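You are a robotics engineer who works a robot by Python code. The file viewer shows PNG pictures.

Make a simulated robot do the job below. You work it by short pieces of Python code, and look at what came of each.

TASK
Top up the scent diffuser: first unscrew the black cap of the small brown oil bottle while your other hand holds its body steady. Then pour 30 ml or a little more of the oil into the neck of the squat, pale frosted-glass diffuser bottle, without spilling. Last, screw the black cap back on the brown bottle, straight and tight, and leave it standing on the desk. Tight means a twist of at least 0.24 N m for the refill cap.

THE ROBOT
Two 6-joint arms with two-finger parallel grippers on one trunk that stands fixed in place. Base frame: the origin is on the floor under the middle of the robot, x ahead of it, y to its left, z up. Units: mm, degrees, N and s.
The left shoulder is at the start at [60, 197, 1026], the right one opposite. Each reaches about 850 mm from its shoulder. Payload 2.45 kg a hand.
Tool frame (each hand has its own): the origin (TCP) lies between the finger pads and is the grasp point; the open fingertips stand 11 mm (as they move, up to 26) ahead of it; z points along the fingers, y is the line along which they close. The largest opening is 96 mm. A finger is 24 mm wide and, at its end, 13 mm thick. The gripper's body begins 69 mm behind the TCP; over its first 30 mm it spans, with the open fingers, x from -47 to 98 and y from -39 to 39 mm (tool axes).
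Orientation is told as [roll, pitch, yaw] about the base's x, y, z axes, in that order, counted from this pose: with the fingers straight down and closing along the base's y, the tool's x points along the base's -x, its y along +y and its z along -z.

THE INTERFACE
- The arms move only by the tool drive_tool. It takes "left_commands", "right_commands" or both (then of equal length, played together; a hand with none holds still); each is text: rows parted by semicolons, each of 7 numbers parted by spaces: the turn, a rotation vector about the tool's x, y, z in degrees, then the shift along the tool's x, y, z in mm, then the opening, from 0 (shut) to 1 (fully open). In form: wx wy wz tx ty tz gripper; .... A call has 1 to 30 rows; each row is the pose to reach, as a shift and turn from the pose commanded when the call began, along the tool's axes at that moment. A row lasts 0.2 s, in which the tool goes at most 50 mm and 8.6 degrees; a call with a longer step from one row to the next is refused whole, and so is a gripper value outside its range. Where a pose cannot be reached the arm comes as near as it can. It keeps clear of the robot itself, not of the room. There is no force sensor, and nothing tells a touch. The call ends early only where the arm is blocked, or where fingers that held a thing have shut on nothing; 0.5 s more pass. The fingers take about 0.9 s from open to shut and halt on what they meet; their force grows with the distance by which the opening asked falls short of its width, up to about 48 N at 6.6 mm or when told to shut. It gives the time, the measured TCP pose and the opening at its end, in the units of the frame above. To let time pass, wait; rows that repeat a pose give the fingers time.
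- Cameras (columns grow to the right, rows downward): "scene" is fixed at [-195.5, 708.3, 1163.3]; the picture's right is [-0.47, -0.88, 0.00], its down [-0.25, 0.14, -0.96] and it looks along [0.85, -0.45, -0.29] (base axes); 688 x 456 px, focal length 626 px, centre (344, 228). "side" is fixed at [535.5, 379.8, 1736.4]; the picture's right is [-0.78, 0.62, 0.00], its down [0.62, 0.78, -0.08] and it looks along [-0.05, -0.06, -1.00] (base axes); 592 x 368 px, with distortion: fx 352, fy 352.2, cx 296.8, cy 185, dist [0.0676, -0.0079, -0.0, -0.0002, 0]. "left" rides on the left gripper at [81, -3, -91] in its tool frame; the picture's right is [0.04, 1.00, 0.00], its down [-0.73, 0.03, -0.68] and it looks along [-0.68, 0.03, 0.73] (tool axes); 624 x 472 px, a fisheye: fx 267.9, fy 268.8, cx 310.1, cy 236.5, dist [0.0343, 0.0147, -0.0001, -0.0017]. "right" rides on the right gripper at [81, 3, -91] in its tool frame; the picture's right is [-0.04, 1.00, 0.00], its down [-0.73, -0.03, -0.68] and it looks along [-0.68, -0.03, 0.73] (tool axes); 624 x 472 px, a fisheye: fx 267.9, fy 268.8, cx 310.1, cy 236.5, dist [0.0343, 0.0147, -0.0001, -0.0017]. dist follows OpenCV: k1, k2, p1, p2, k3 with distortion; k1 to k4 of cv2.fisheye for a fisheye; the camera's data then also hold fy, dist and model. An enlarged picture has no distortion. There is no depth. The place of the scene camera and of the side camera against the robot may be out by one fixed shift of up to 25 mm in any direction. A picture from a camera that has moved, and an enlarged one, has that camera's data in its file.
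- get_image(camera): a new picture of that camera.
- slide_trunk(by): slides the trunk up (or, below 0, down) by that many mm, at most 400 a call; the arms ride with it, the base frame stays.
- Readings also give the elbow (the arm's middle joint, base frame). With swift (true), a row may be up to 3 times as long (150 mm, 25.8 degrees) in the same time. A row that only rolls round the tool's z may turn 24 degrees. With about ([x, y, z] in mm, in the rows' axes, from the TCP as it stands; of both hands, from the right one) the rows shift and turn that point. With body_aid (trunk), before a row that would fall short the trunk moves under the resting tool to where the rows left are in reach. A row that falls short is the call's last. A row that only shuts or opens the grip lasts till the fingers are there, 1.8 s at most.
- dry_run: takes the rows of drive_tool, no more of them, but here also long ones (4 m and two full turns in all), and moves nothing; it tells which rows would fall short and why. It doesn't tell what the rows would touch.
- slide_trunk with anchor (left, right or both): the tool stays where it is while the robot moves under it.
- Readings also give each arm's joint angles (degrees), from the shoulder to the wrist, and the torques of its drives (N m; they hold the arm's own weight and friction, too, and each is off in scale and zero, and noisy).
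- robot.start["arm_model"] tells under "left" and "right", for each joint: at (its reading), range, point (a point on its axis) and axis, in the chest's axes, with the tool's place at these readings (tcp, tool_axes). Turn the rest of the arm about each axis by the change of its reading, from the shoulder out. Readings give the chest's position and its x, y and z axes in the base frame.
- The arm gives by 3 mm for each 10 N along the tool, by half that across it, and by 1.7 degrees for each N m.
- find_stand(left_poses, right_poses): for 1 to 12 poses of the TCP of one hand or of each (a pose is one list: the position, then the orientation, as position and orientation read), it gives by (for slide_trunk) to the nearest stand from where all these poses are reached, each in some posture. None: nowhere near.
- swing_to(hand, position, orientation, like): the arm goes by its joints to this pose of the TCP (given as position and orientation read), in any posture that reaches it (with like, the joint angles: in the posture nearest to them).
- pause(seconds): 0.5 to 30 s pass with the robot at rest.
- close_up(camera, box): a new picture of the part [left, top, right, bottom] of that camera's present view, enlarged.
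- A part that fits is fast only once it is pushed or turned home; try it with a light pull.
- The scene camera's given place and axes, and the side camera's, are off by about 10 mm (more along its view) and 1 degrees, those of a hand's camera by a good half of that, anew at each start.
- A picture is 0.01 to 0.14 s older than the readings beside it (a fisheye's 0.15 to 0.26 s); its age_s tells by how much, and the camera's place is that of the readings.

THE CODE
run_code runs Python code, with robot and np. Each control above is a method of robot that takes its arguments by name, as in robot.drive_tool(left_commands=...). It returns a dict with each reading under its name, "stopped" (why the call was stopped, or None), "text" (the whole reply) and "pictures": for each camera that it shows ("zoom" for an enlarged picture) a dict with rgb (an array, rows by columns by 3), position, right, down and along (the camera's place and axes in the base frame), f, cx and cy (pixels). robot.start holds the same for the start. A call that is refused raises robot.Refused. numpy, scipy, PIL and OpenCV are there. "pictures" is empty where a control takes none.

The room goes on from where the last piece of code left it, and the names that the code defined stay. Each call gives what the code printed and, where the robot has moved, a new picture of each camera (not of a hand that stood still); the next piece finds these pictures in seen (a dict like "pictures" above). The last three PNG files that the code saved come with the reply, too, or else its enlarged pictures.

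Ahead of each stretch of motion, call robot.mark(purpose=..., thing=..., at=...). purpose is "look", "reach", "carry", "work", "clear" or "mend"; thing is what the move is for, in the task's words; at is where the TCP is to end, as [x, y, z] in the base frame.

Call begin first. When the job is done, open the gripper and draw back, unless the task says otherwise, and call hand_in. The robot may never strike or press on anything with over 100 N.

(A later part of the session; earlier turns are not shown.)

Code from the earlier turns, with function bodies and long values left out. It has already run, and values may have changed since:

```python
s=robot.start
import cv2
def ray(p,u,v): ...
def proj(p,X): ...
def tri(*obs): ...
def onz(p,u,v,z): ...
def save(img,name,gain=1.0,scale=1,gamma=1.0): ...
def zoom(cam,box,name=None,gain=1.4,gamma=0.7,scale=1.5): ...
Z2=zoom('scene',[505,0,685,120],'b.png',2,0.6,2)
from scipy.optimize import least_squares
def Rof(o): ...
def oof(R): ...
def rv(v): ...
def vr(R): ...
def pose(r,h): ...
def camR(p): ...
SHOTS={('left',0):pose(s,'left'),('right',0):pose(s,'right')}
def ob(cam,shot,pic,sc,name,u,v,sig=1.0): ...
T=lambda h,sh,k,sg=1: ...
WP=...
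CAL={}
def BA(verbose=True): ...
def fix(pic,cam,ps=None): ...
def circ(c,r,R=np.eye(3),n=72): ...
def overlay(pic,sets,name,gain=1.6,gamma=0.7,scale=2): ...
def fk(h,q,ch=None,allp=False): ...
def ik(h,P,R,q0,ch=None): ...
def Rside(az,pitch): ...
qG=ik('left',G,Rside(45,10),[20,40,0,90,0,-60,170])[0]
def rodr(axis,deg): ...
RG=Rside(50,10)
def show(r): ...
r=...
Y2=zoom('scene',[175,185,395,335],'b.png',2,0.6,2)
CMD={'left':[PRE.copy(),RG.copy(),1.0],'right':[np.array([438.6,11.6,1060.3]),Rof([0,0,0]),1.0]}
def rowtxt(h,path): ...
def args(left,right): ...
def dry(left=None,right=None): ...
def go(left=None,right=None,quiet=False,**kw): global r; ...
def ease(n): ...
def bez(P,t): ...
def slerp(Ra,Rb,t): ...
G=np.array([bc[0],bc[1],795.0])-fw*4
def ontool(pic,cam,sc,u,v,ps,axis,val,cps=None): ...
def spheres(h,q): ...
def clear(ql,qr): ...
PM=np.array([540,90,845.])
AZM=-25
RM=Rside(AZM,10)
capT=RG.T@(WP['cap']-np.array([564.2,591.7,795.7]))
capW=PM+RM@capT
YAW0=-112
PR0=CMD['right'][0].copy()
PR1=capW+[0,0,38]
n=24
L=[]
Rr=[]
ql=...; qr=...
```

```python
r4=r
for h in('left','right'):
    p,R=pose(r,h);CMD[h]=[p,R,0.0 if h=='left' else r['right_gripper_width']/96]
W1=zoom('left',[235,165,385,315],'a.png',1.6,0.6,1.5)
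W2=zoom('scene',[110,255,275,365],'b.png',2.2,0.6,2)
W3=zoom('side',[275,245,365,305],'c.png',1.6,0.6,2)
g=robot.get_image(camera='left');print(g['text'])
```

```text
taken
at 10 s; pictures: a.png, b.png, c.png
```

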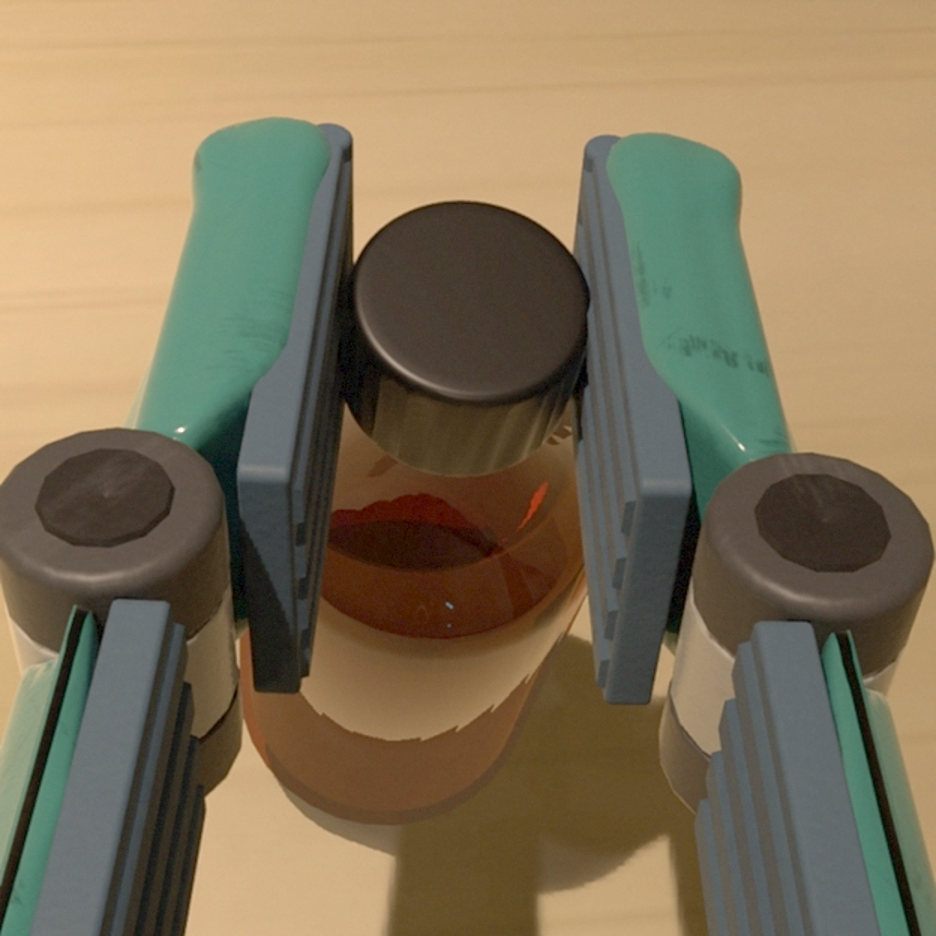

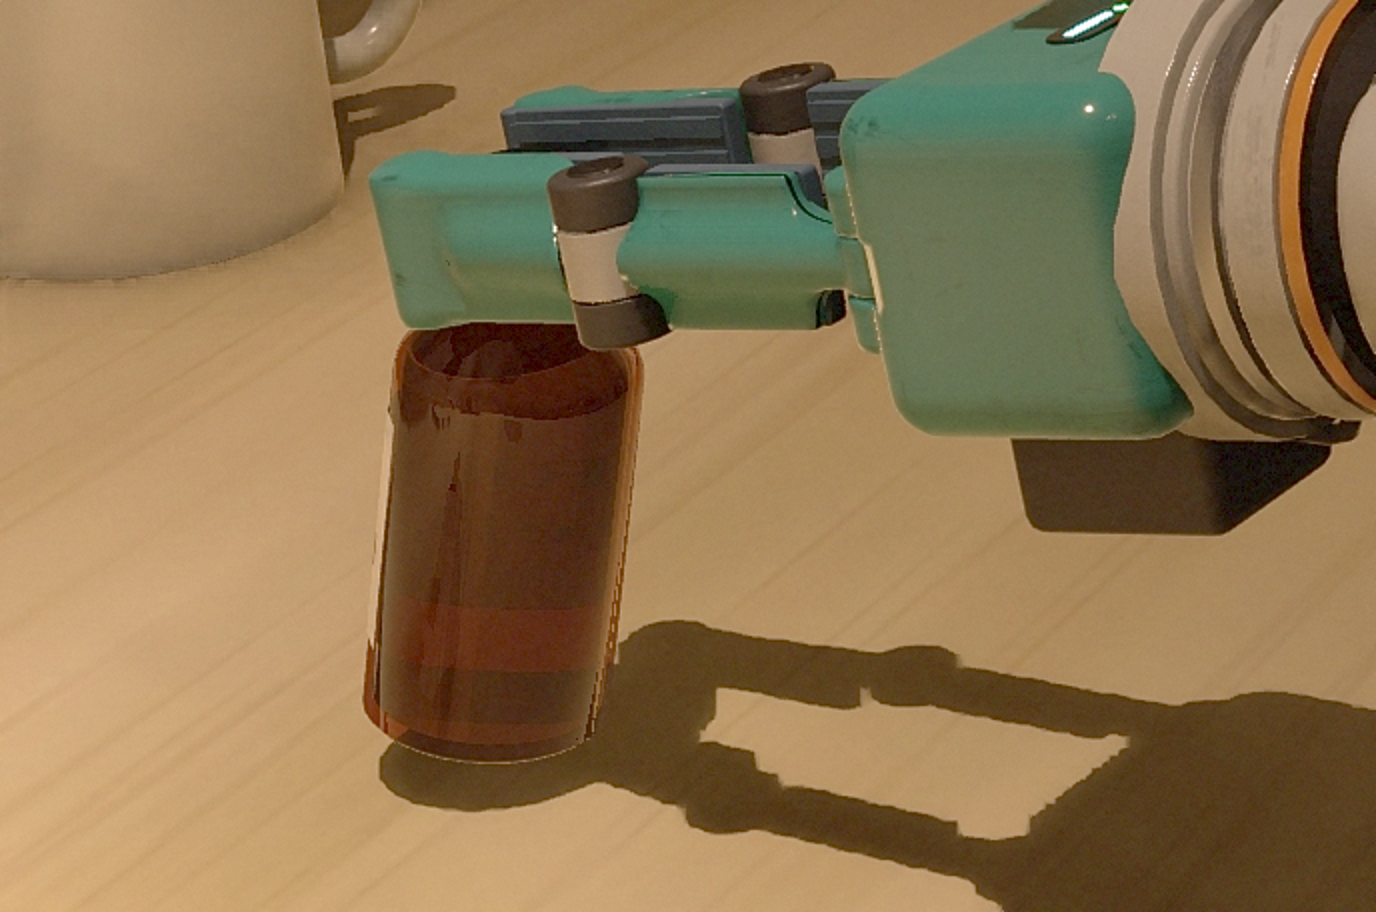

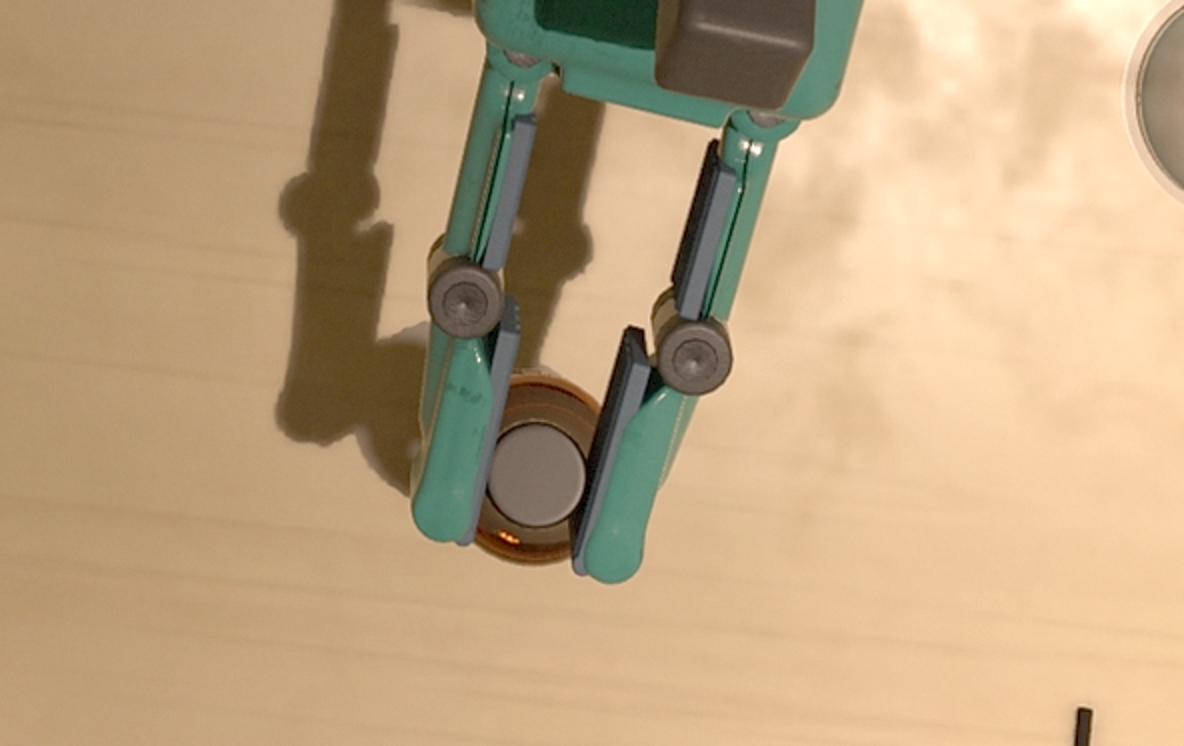

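```python
W1b=zoom('left',[235,165,385,315]);W2b=zoom('scene',[110,255,275,365]);W3b=zoom('side',[275,245,365,305])
for a_,b_ in((W1,W1b),(W2,W2b),(W3,W3b)): print(np.abs(cv2.GaussianBlur(a_['rgb'].astype(float)-b_['rgb'],(0,0),2)).max(),b_['age_s'])
ps4=pose(r4,'left')
def px(sc,u,v): return ((u+.5)/sc-.5,(v+.5)/sc-.5)
fl,fs,fd=fix(W1b,'left',ps4),fix(W2b,'scene'),fix(W3b,'side')
ct,e=tri((fl,*px(1.5,471,299)),(fd,*px(2,537,475)));print(ct,e,ps4[1].T@(ct-ps4[0]))
def axdist(pic,sc,u,v,c,a):
    o,d=ray(pic,*px(sc,u,v));n=np.cross(d,a);return abs((c-o)@n)/np.linalg.norm(n)
def f(x):
    a=rv([x[0],x[1],0])[:,2];c=ct+[x[2],x[3],0]
    return [axdist(fs,2,u,v,c,a)-x[4] for u,v in[(391,380),(363,690),(643,385),(603,700)]]+[axdist(fl,1.5,u,v,c,a)-x[4] for u,v in[(243,710),(258,760),(580,610),(520,720)]]+[x[2]*.5,x[3]*.5]
q=least_squares(f,[0,0,0,0,19]);print(q.x,q.fun)
Rb=rv([q.x[0],q.x[1],0]);ax=Rb[:,2];ct2=ct+[q.x[2],q.x[3],0];print('axis',ax,'in tool',ps4[1].T@ax,'bottom',ct2-92*ax,'lowest',circ(ct2-92*ax,18,Rb)[:,2].min())
S=[circ(ct2-h*ax,r_,Rb,48) for h,r_ in[(91,18.5),(32,19),(0,10.3),(12,10.3)]]
overlay(fl,S,'a.png',1.5,scale=1.5);overlay(fs,S,'b.png',2)
```

```text
3.2420684228767276 0.216
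1.2970620630635985 0.039
1.353968231594333 0.028
[584.16 540.19 849.27] [0.0, 0.0] [ 4.11  0.47 12.32]
[ 8.56 -4.3  -0.81 -0.3  18.62] [ 0.23 -0.26  0.45 -0.13  0.99 -0.99  0.37 -0.66 -0.4  -0.15]
axis [-0.07 -0.15  0.99] in tool [ 0.94  0.07 -0.32] bottom [590.22 553.57 758.55] lowest 755.5564982607003
at 10 s; pictures: a.png, b.png
```

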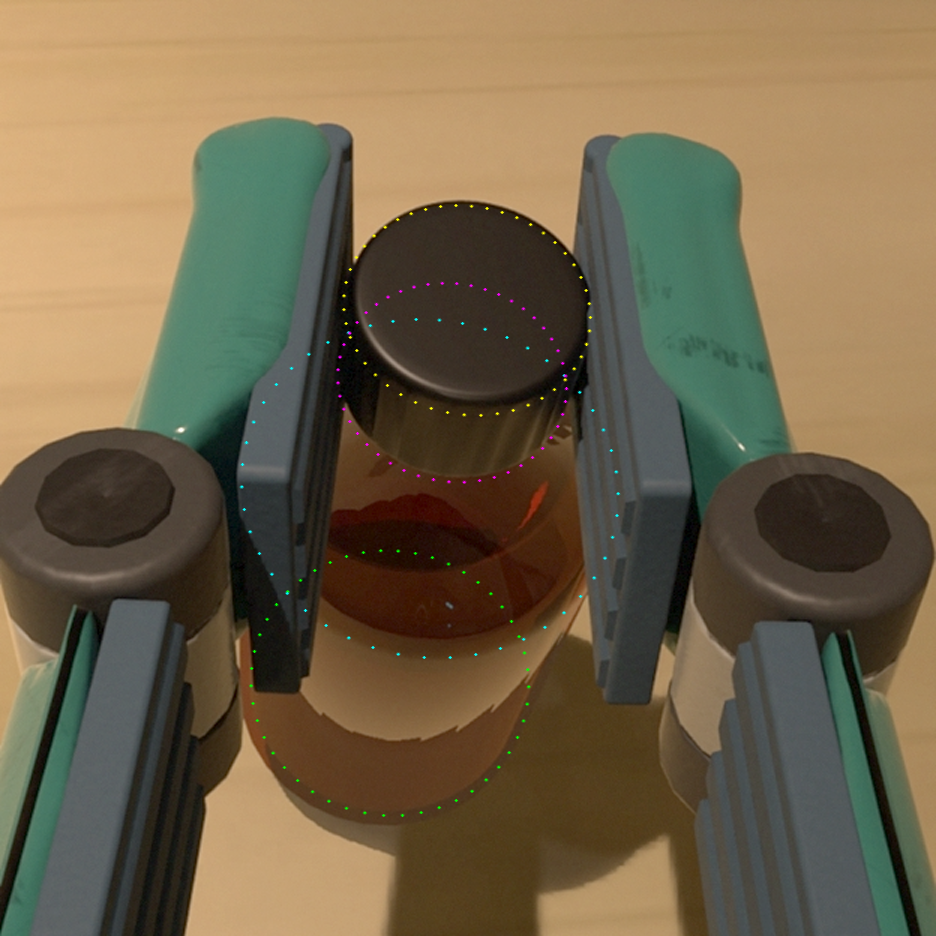

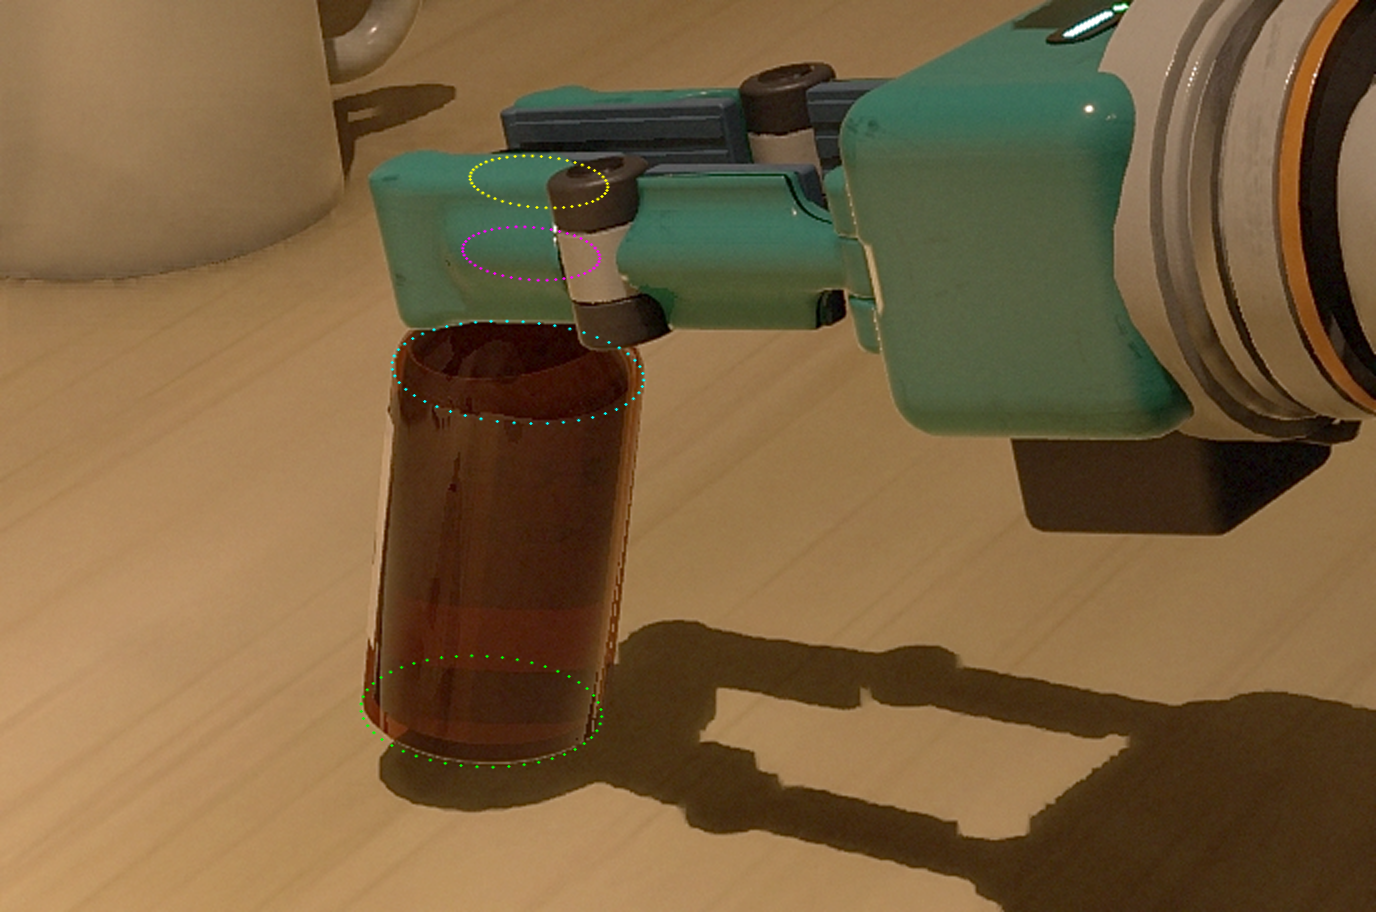

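```python
bot=ct2-92*ax;p4,R4=ps4
tgt=np.array([bot[0],bot[1],751.0])
path=[]
for t in ease(7):
    Rf=slerp(np.eye(3),Rb.T,min(1,t*1.25))
    path.append((bot+(tgt-bot)*t**1.5+Rf@(p4-bot),Rf@R4,0.0))
print(ik('left',path[-1][0],path[-1][1],r['left_joint angles']))
robot.mark(purpose='mend',thing='small brown oil bottle',at=path[-1][0].tolist())
go(path)
r5=r
V1=zoom('left',[235,165,385,315],'a.png',1.6,0.6,1.5)
V2=zoom('scene',[100,255,265,365],'b.png',2.2,0.6,2)
V3=zoom('side',[275,245,365,305],'c.png',1.6,0.6,2)
```

```text
(array([ 35.29,  45.91,   0.  , 106.02,   5.85, -55.76, 165.55]), 0.0)
t 11.6 stopped None
left [581.1, 545.6, 842.5] [12.6, 70.8, -130.3] w 21.0 q [35.3, 45.9, 0.0, 106.2, 5.7, -56.0, 165.6] tq [-4.82, -13.14, 0.05, -5.02, -0.64, -1.38, 0.05]
right [480.7, 40.3, 1050.9] [0.0, 0.1, -28.6] w 73.9 q [-36.1, 40.5, 0.0, 72.8, -16.3, 79.2, 69.4] tq [-4.37, -14.1, -0.25, -5.74, 0.08, -0.23, 0.02]
chest [1.1, -0.2, 1023.8]
left off [ 0.6  -0.63 -0.45] [ 0.1  -0.03 -0.24]
right off [-1.6  1.3  0. ] [ 0.04 -0.14 -0.1 ]
at 12 s; pictures: scene, left, side, a.png, b.png, c.png
```

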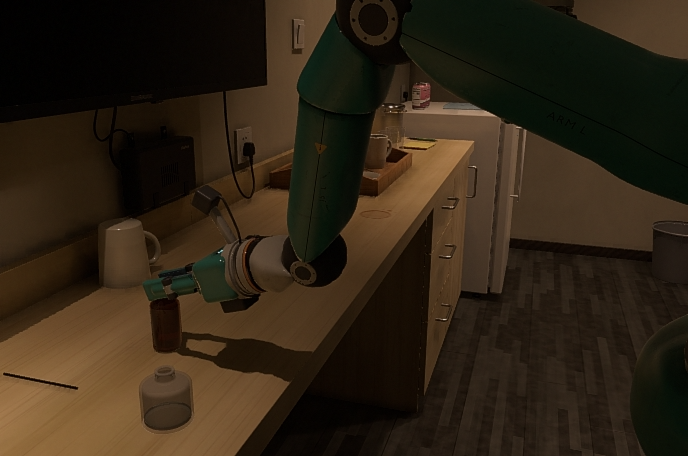

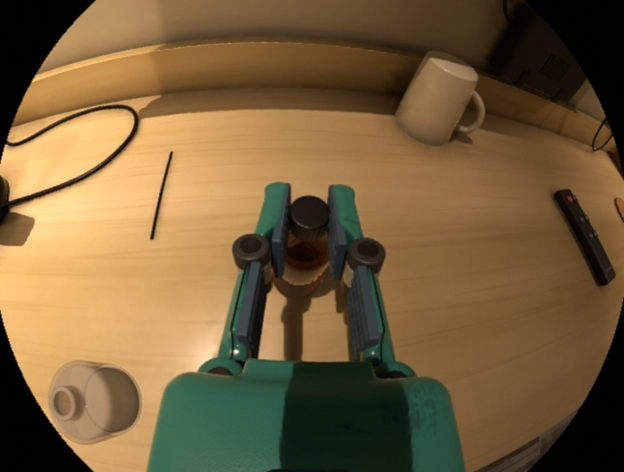

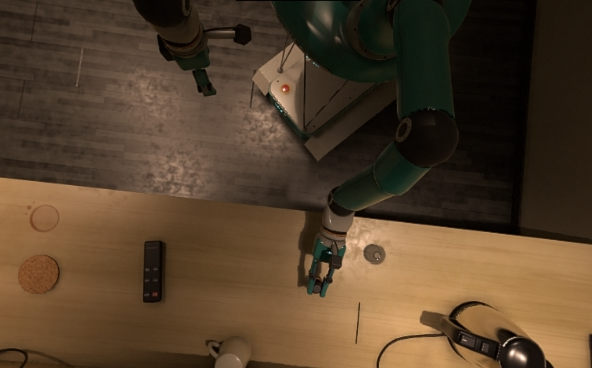

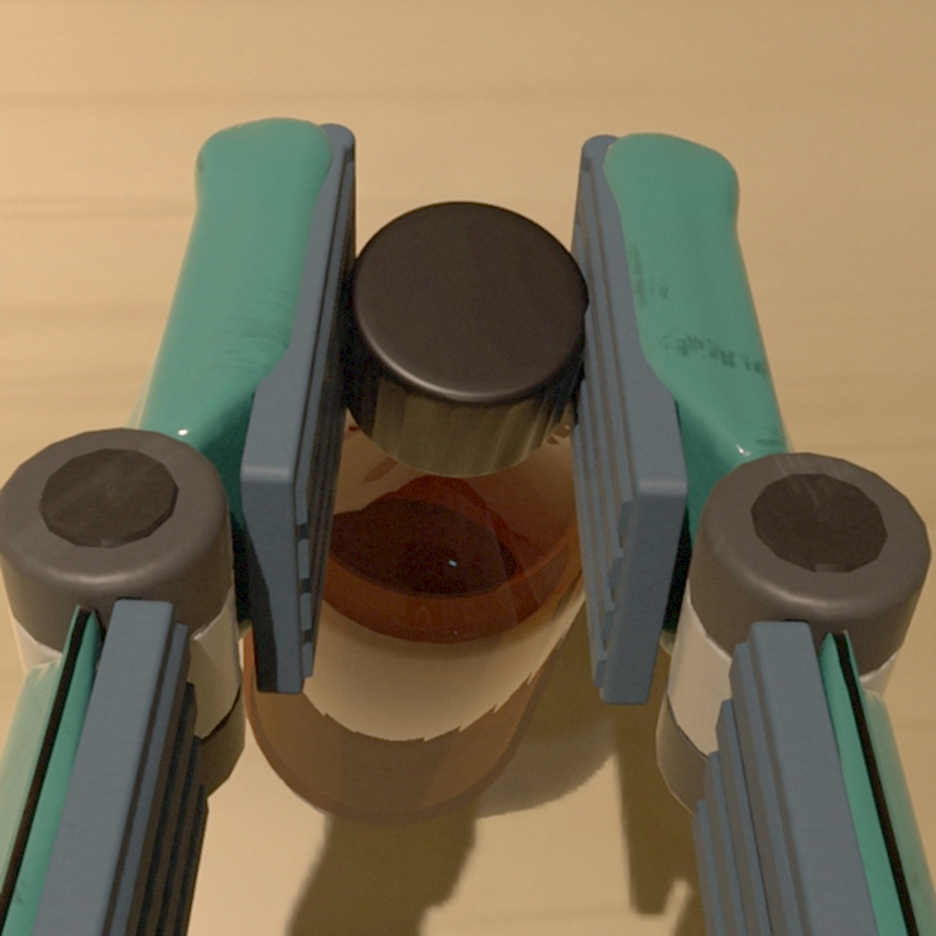

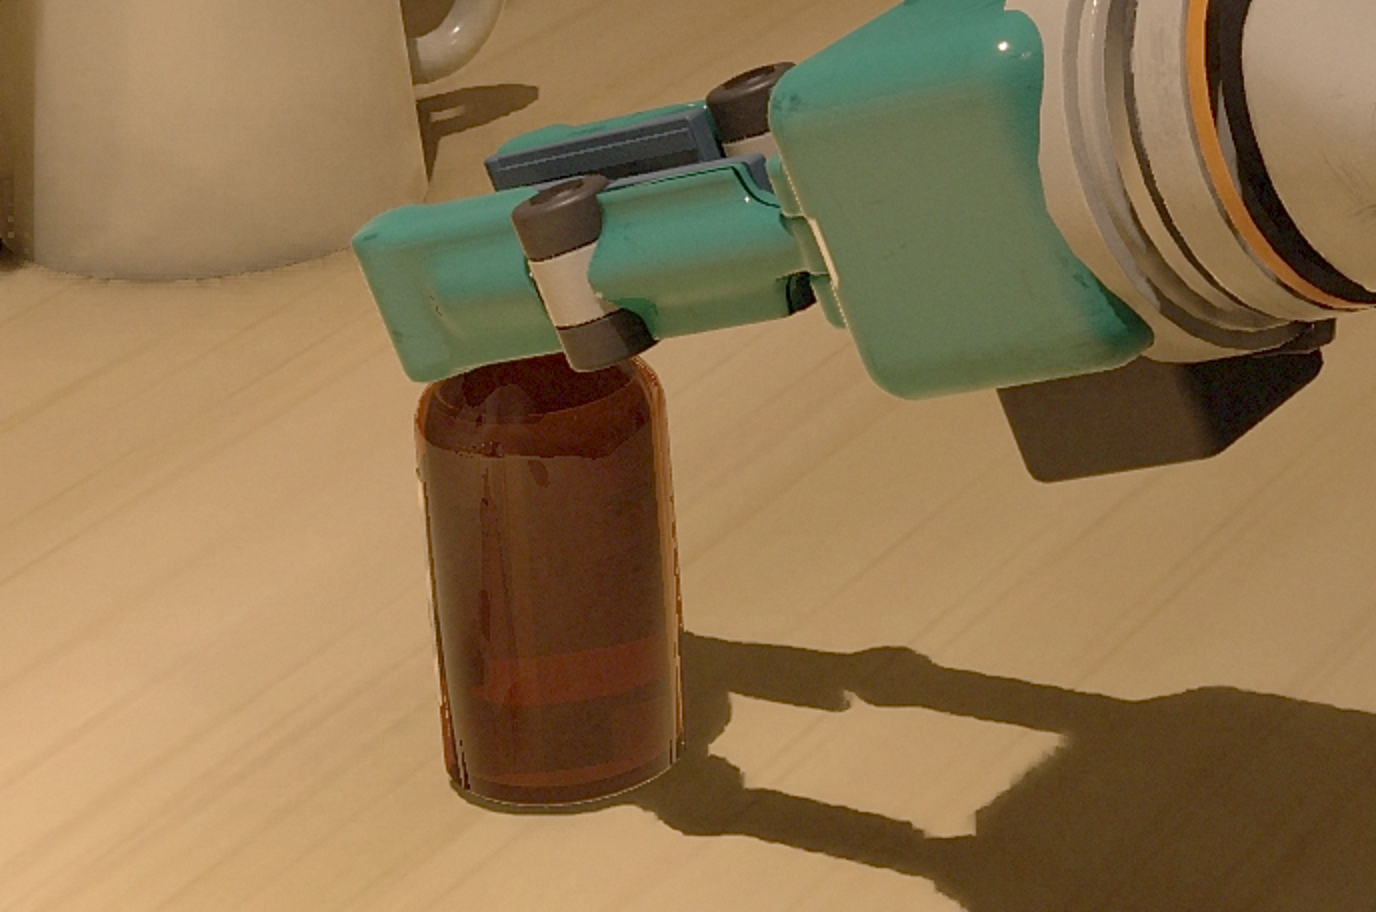

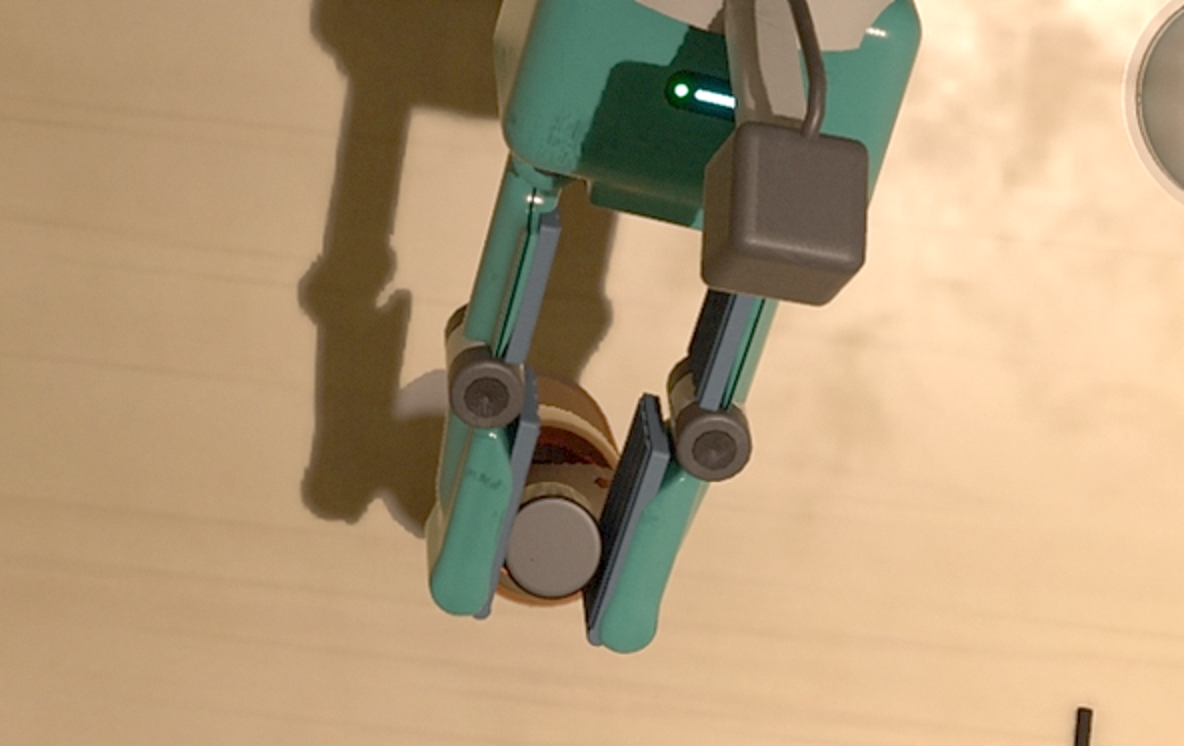

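```python
SHOTS[('left',5)]=pose(r5,'left')
V4=zoom('left',[35,345,160,460],'a.png',1.3,1.2,1.5)
V5=zoom('left',[110,140,220,250],'b.png',1.3,1.0,1.5)
ob('side',5,V3,2,T('left',5,'led'),681,90)
b2=onz(fix(V3,'side'),*px(2,553,547),843.3);print(b2)
PIT=12;AZ2=38;RG2=Rside(AZ2,PIT);fw2=np.array([np.cos(np.radians(AZ2)),np.sin(np.radians(AZ2)),0])
G2=np.array([b2[0],b2[1],791.0])-fw2*3
p,R,_=CMD['left']
robot.mark(purpose='mend',thing='small brown oil bottle',at=G2.tolist())
path=[(p,R,0.62)]+[(p+(G2-p)*t,slerp(R,RG2,t),0.62) for t in ease(7)]
go(path)
r6=r
V6=zoom('left',[200,40,420,300],'c.png',1.3,0.7,1.5)
```

```text
[590.8 554.1 843.3]
t 14.3 stopped None
left [588.3, 551.8, 790.4] [-1.0, 77.9, -142.7] w 59.5 q [37.3, 58.0, 0.0, 98.5, 2.6, -67.1, 163.2] tq [-4.83, -13.58, 0.22, -3.87, -0.51, -1.22, 0.04]
right [480.7, 40.2, 1050.9] [0.0, 0.1, -28.6] w 73.9 q [-36.1, 40.5, 0.0, 72.8, -16.3, 79.2, 69.4] tq [-4.03, -14.3, -0.3, -5.44, 0.09, -0.27, -0.05]
chest [1.1, -0.2, 1023.8]
left off [-0.13 -0.45 -0.6 ] [0.1  0.21 0.28]
right off [-1.6  1.2  0. ] [ 0.04 -0.14 -0.1 ]
at 14 s; pictures: scene, left, side, a.png, b.png, c.png
```

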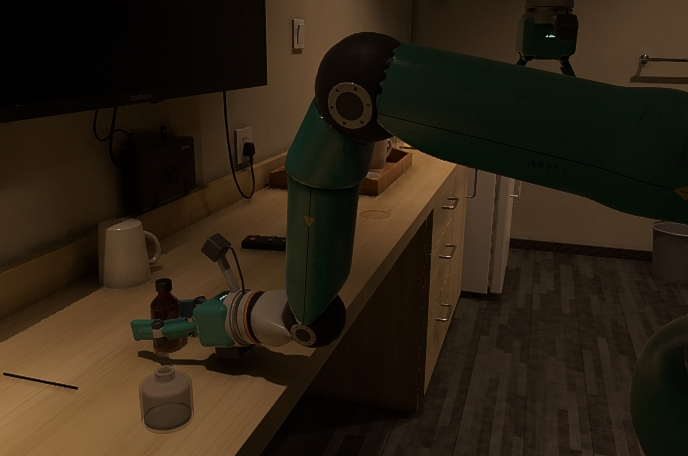

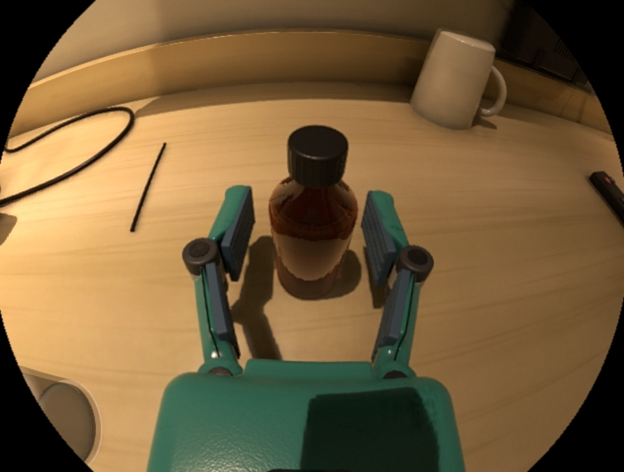

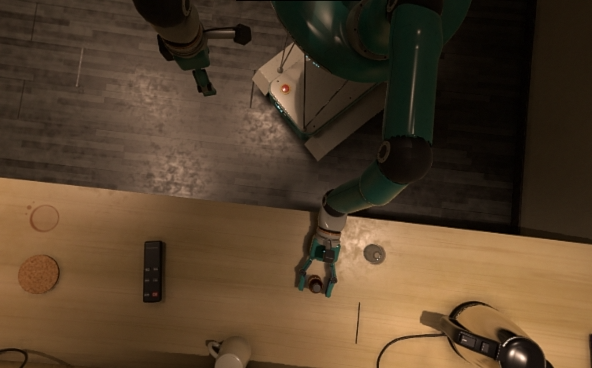

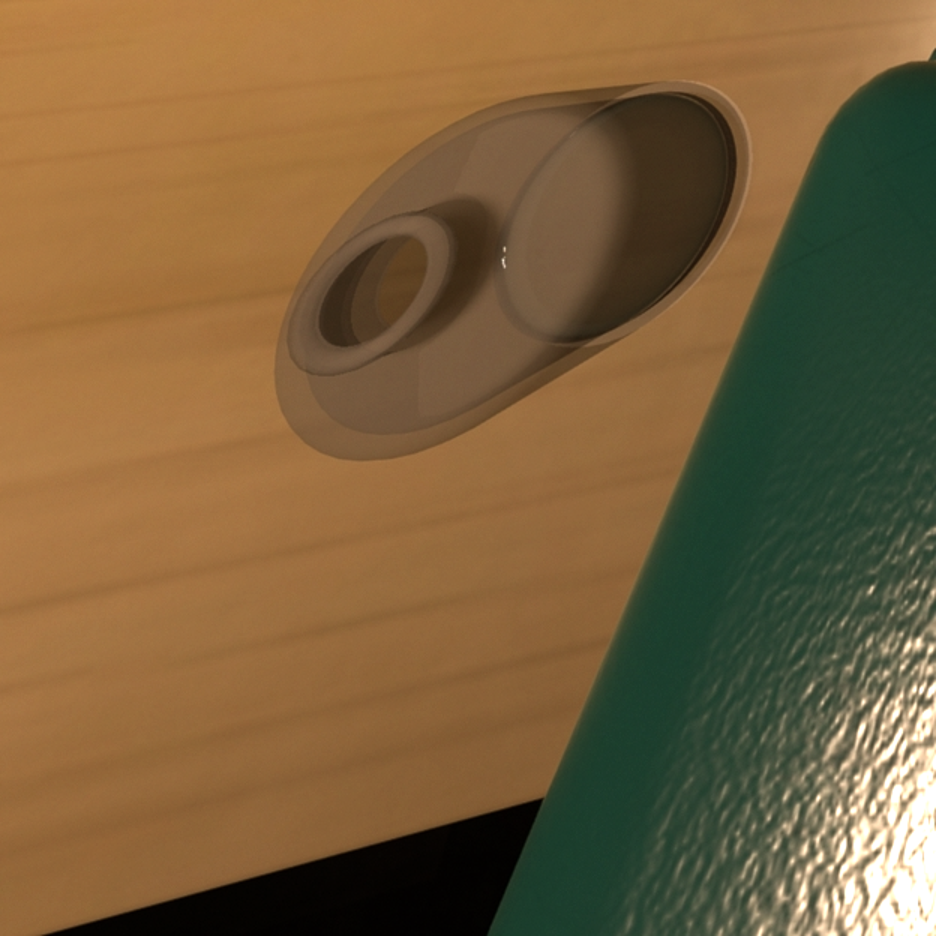

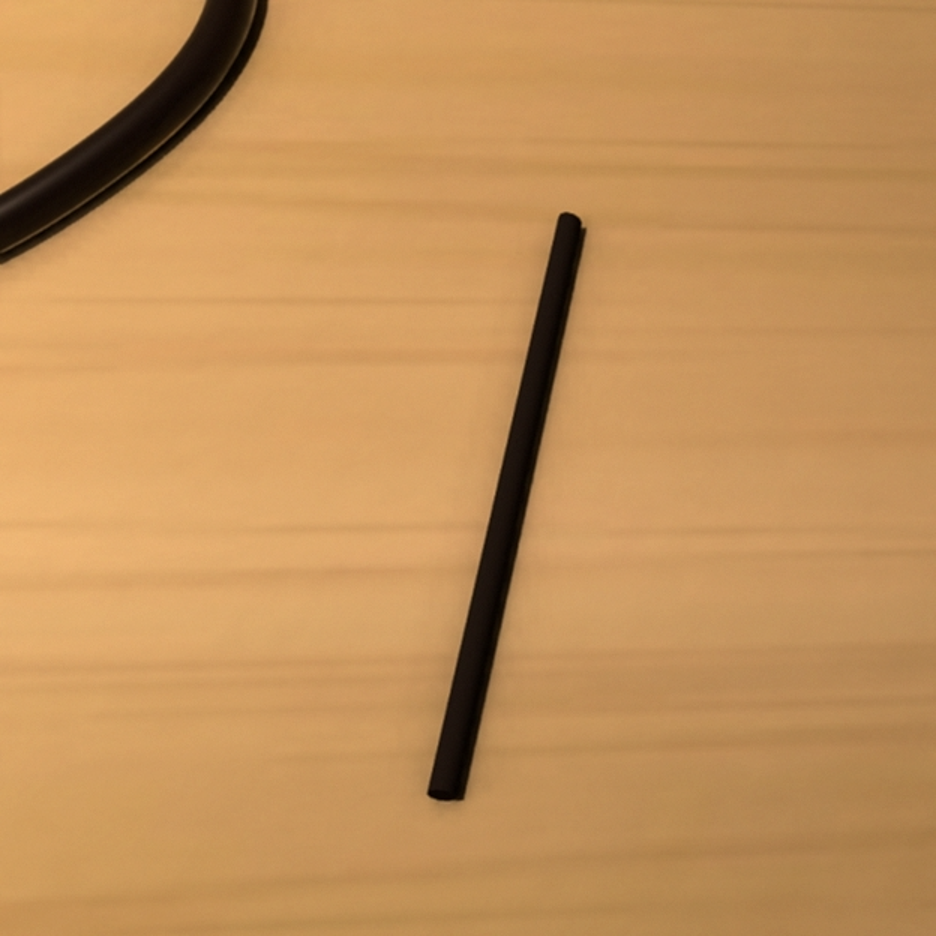

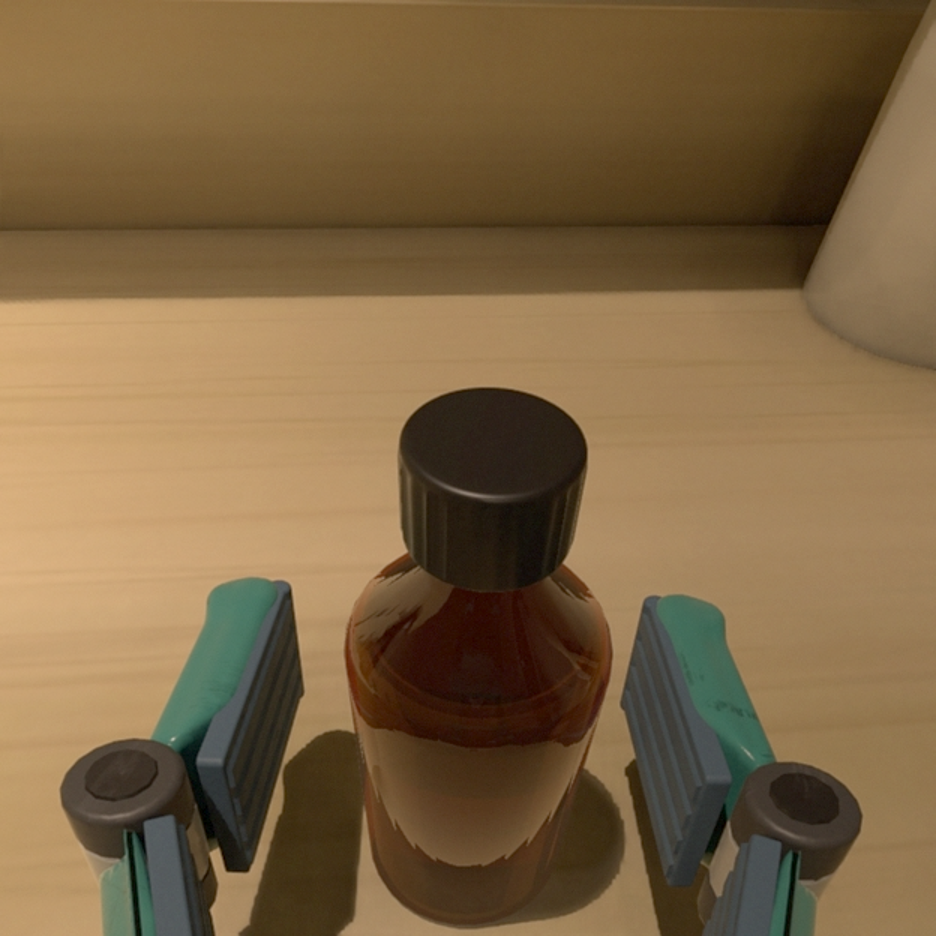

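```python
ob('left',5,V4,1.5,'w:neck',373,289,3);ob('left',5,V5,1.5,'w:reed1',442,793,1.5);ob('left',5,V5,1.5,'w:reed2',569,220,1.5)
G2=G2+RG2[:,1]*1.5
go([(G2,RG2,0.5),(G2,RG2,0.0)]);r7=r
U1=zoom('left',[225,105,405,305],'a.png',1.5,0.7,1.5)
robot.mark(purpose='carry',thing='small brown oil bottle',at=PM.tolist())
go([(G2+[0,0,20*t],RG2,0.0) for t in ease(5)]);r8=r
U2=zoom('left',[225,105,405,305],'b.png',1.5,0.7,1.5)
U3=zoom('scene',[100,250,265,360],'c.png',2.2,0.6,2)
```

```text
t 15.5 stopped None
left [588.7, 551.3, 789.8] [0.8, 77.9, -141.1] w 35.5 q [37.2, 58.1, 0.0, 98.4, 2.6, -67.2, 163.5] tq [-4.46, -13.2, 0.09, -4.19, -0.23, -1.09, 0.02]
right [480.6, 40.1, 1050.9] [0.0, 0.1, -28.6] w 73.9 q [-36.1, 40.5, 0.0, 72.8, -16.3, 79.2, 69.4] tq [-3.76, -14.3, -0.22, -5.66, 0.06, -0.3, -0.02]
chest [1.0, -0.3, 1023.9]
left off [-0.65  0.23 -1.2 ] [-0.19 -0.03  0.12]
right off [-1.7  1.1  0. ] [ 0.04 -0.14 -0.1 ]
t 16.9 stopped None
left [590.1, 551.6, 809.7] [0.8, 77.9, -141.2] w 35.5 q [36.4, 55.0, 0.0, 100.4, 3.5, -66.1, 163.1] tq [-4.79, -14.15, 0.07, -4.34, -0.68, -1.29, 0.0]
right [480.8, 40.3, 1050.8] [0.0, 0.1, -28.6] w 73.9 q [-36.1, 40.5, 0.0, 72.8, -16.3, 79.2, 69.4] tq [-3.93, -15.11, -0.89, -5.63, 0.12, -0.25, -0.03]
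chest [1.2, -0.1, 1023.8]
left off [ 0.75  0.53 -1.3 ] [-0.19 -0.03  0.02]
right off [-1.5  1.3 -0.1] [ 0.04 -0.14 -0.1 ]
at 17 s; pictures: scene, left, side, a.png, b.png, c.png
```

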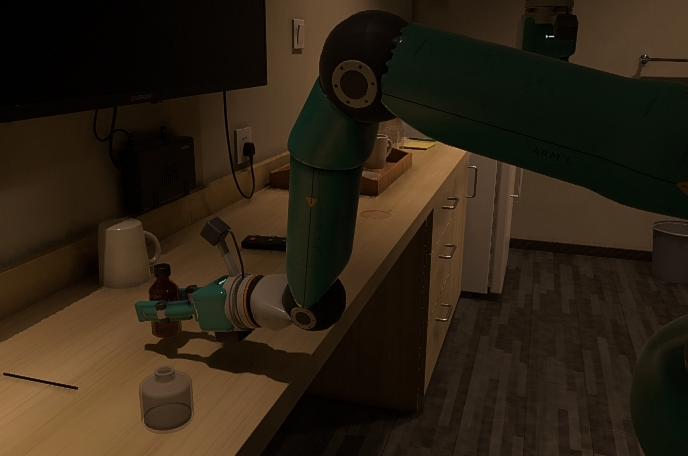

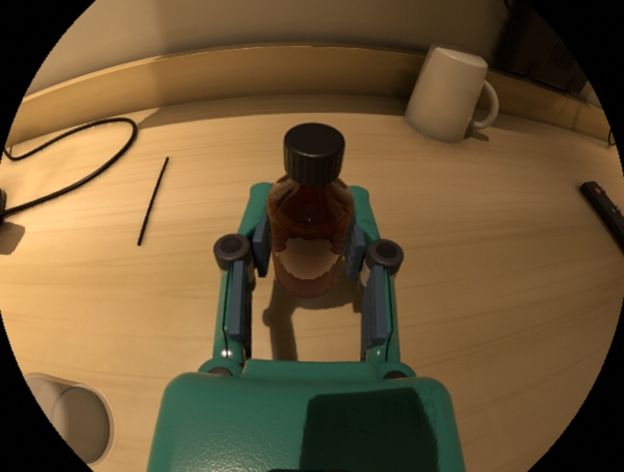

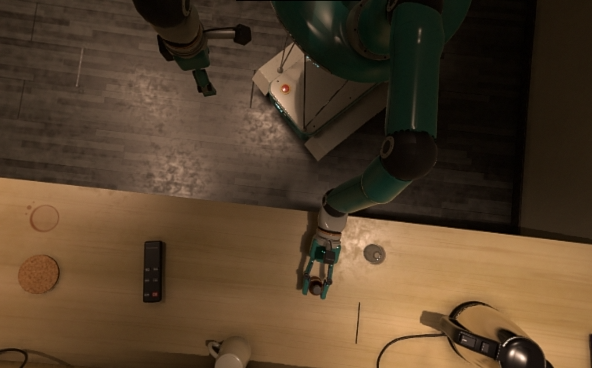

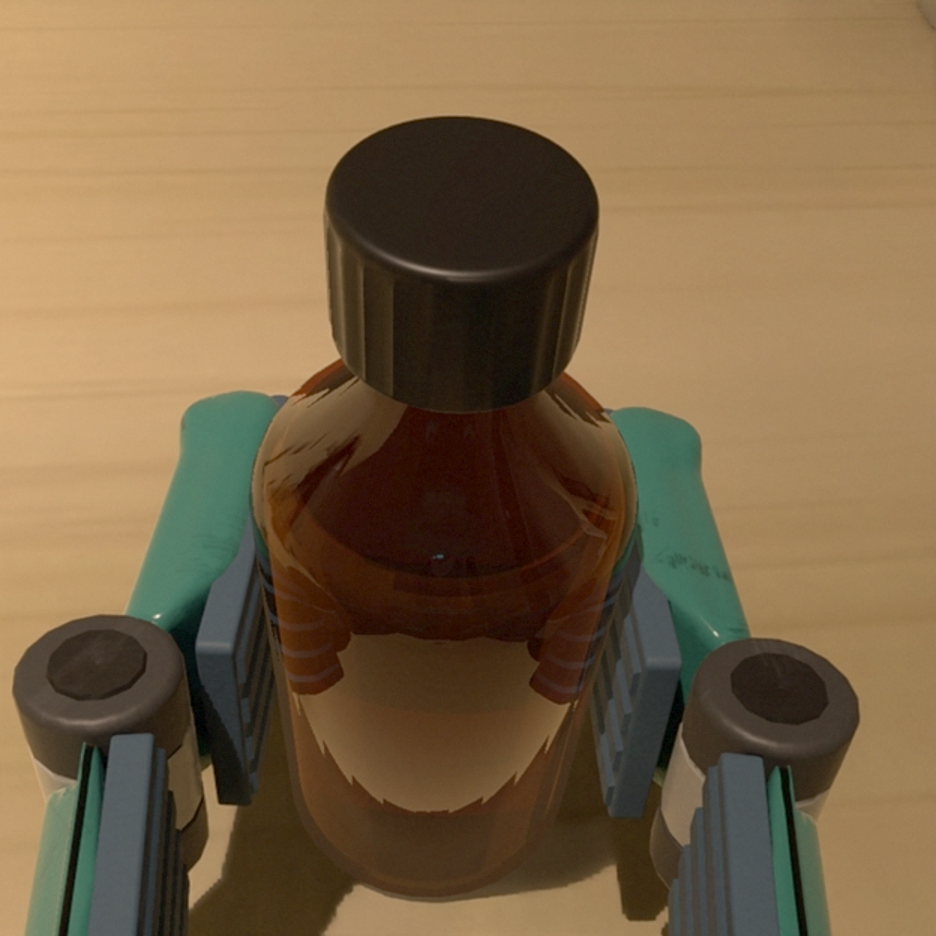

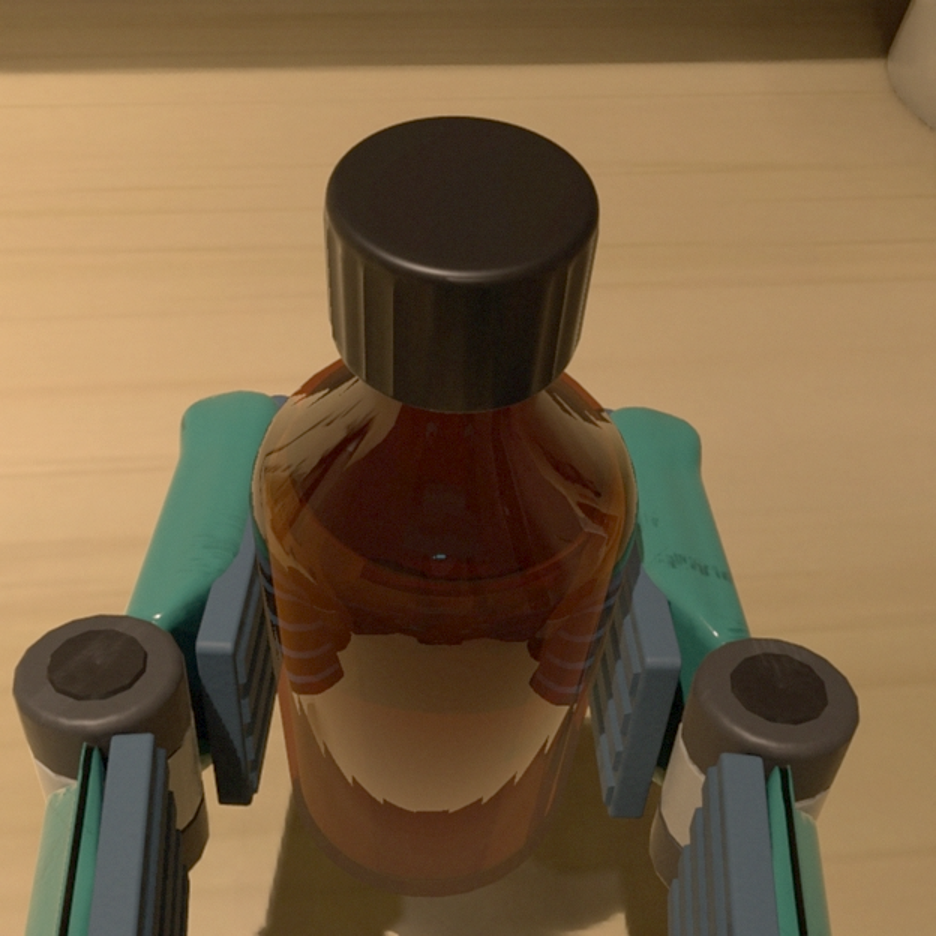

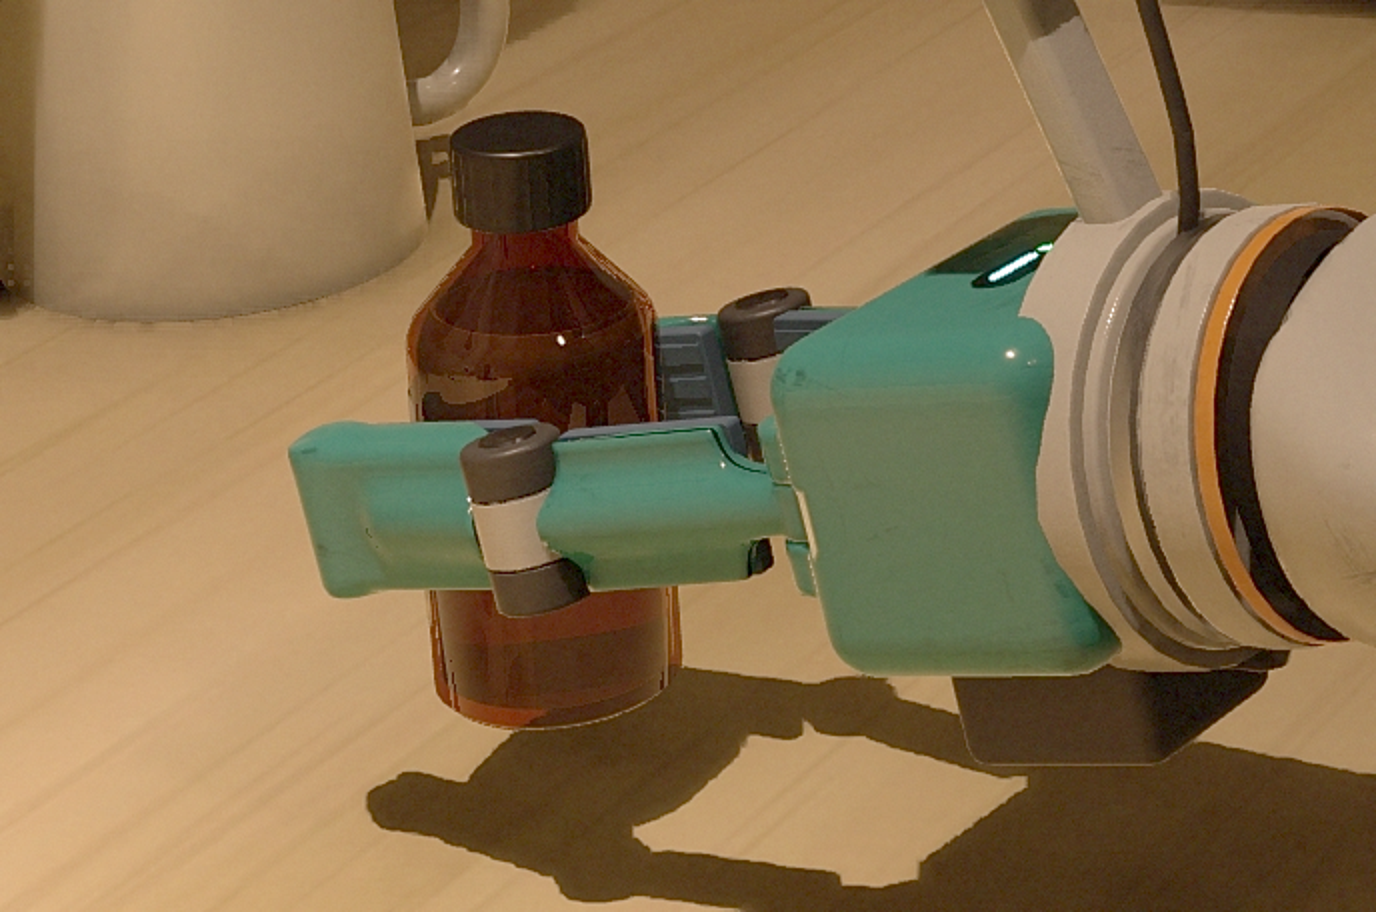

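```python
BA(False);print(WP['neck'],WP['spot'])
ps8=pose(r8,'left');I0=(np.zeros(3),np.eye(3))
cw,e=tri((fix(U2,'left',ps8),*px(1.5,462,196)),(fix(U3,'scene'),*px(2,517,132)))
capT=ps8[1].T@(cw-ps8[0]);print(capT,e)
PM=np.array([540,90,840.]);RM=Rside(AZM,PIT);capW=PM+RM@capT;print(capW)
CMD['right'][0]=np.array([480.7,40.2,1050.9]);CMD['right'][1]=Rof([0,0.05,-28.6])
PR0=CMD['right'][0].copy();PR1=capW+[0,0,38];P_=CMD['left'][0]
n=24;L=[];Rr=[]
for t in ease(n):
    L.append((bez([P_,P_+[0,-80,50],[610,260,840],PM],t),Rside(AZ2+(AZM-AZ2)*t,PIT),0.0))
    Rr.append((bez([PR0,[510,60,1045],PR1+[0,0,70],PR1],t),Rof([0,0,-28.6+(YAW0+28.6)*t]),0.77-0.33*min(1,t*1.3)))
ql=np.array(r['left_joint angles']);qr=np.array(r['right_joint angles']);mx=[]
for l,x in zip(L,Rr):
    ql,e=ik('left',l[0],l[1],ql);qr,e2=ik('right',x[0],x[1],qr);mx.append([ql[6],e,e2,-min(clear(ql,qr)[::3])])
print(np.max(mx,0));assert np.max(mx,0)[0]<170 and np.max(mx,0)[3]<-30
robot.mark(purpose='carry',thing='small brown oil bottle',at=PM.tolist())
go(L,Rr)
r9=r
W1=zoom('left',[210,20,420,230],'a.png',1.6,0.6,1.5)
W2=zoom('right',[220,110,410,300],'b.png',1.6,0.6,1.5)
```

```text
[418.47 591.16 810.69] [1060.05  -81.98  751.1 ]
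[ 52.38  -0.33 -10.26] [0.6, 0.6]
[540.91  89.94 893.37]
[164.72   0.     0.   -48.  ]
t 22.6 stopped None
left [540.3, 88.9, 839.6] [0.6, 78.1, 155.5] w 35.5 q [6.5, 57.4, 0.0, 132.9, -25.2, -79.5, 156.3] tq [-5.54, -11.22, -0.02, -0.7, -0.74, -1.36, -0.08]
right [540.4, 88.7, 932.5] [-0.1, 0.1, -112.0] w 44.1 q [-33.1, 60.2, 0.0, 60.0, -17.5, 71.9, 152.2] tq [-5.18, -18.25, -0.43, -5.82, 0.09, -0.19, 0.03]
chest [1.2, -0.3, 1023.8]
left off [ 0.3 -1.1 -0.4] [-0.15 -0.04 -0.09]
right off [-0.51 -1.24  1.13] [0.13 0.06 0.  ]
at 23 s; pictures: scene, right, left, side, a.png, b.png
```

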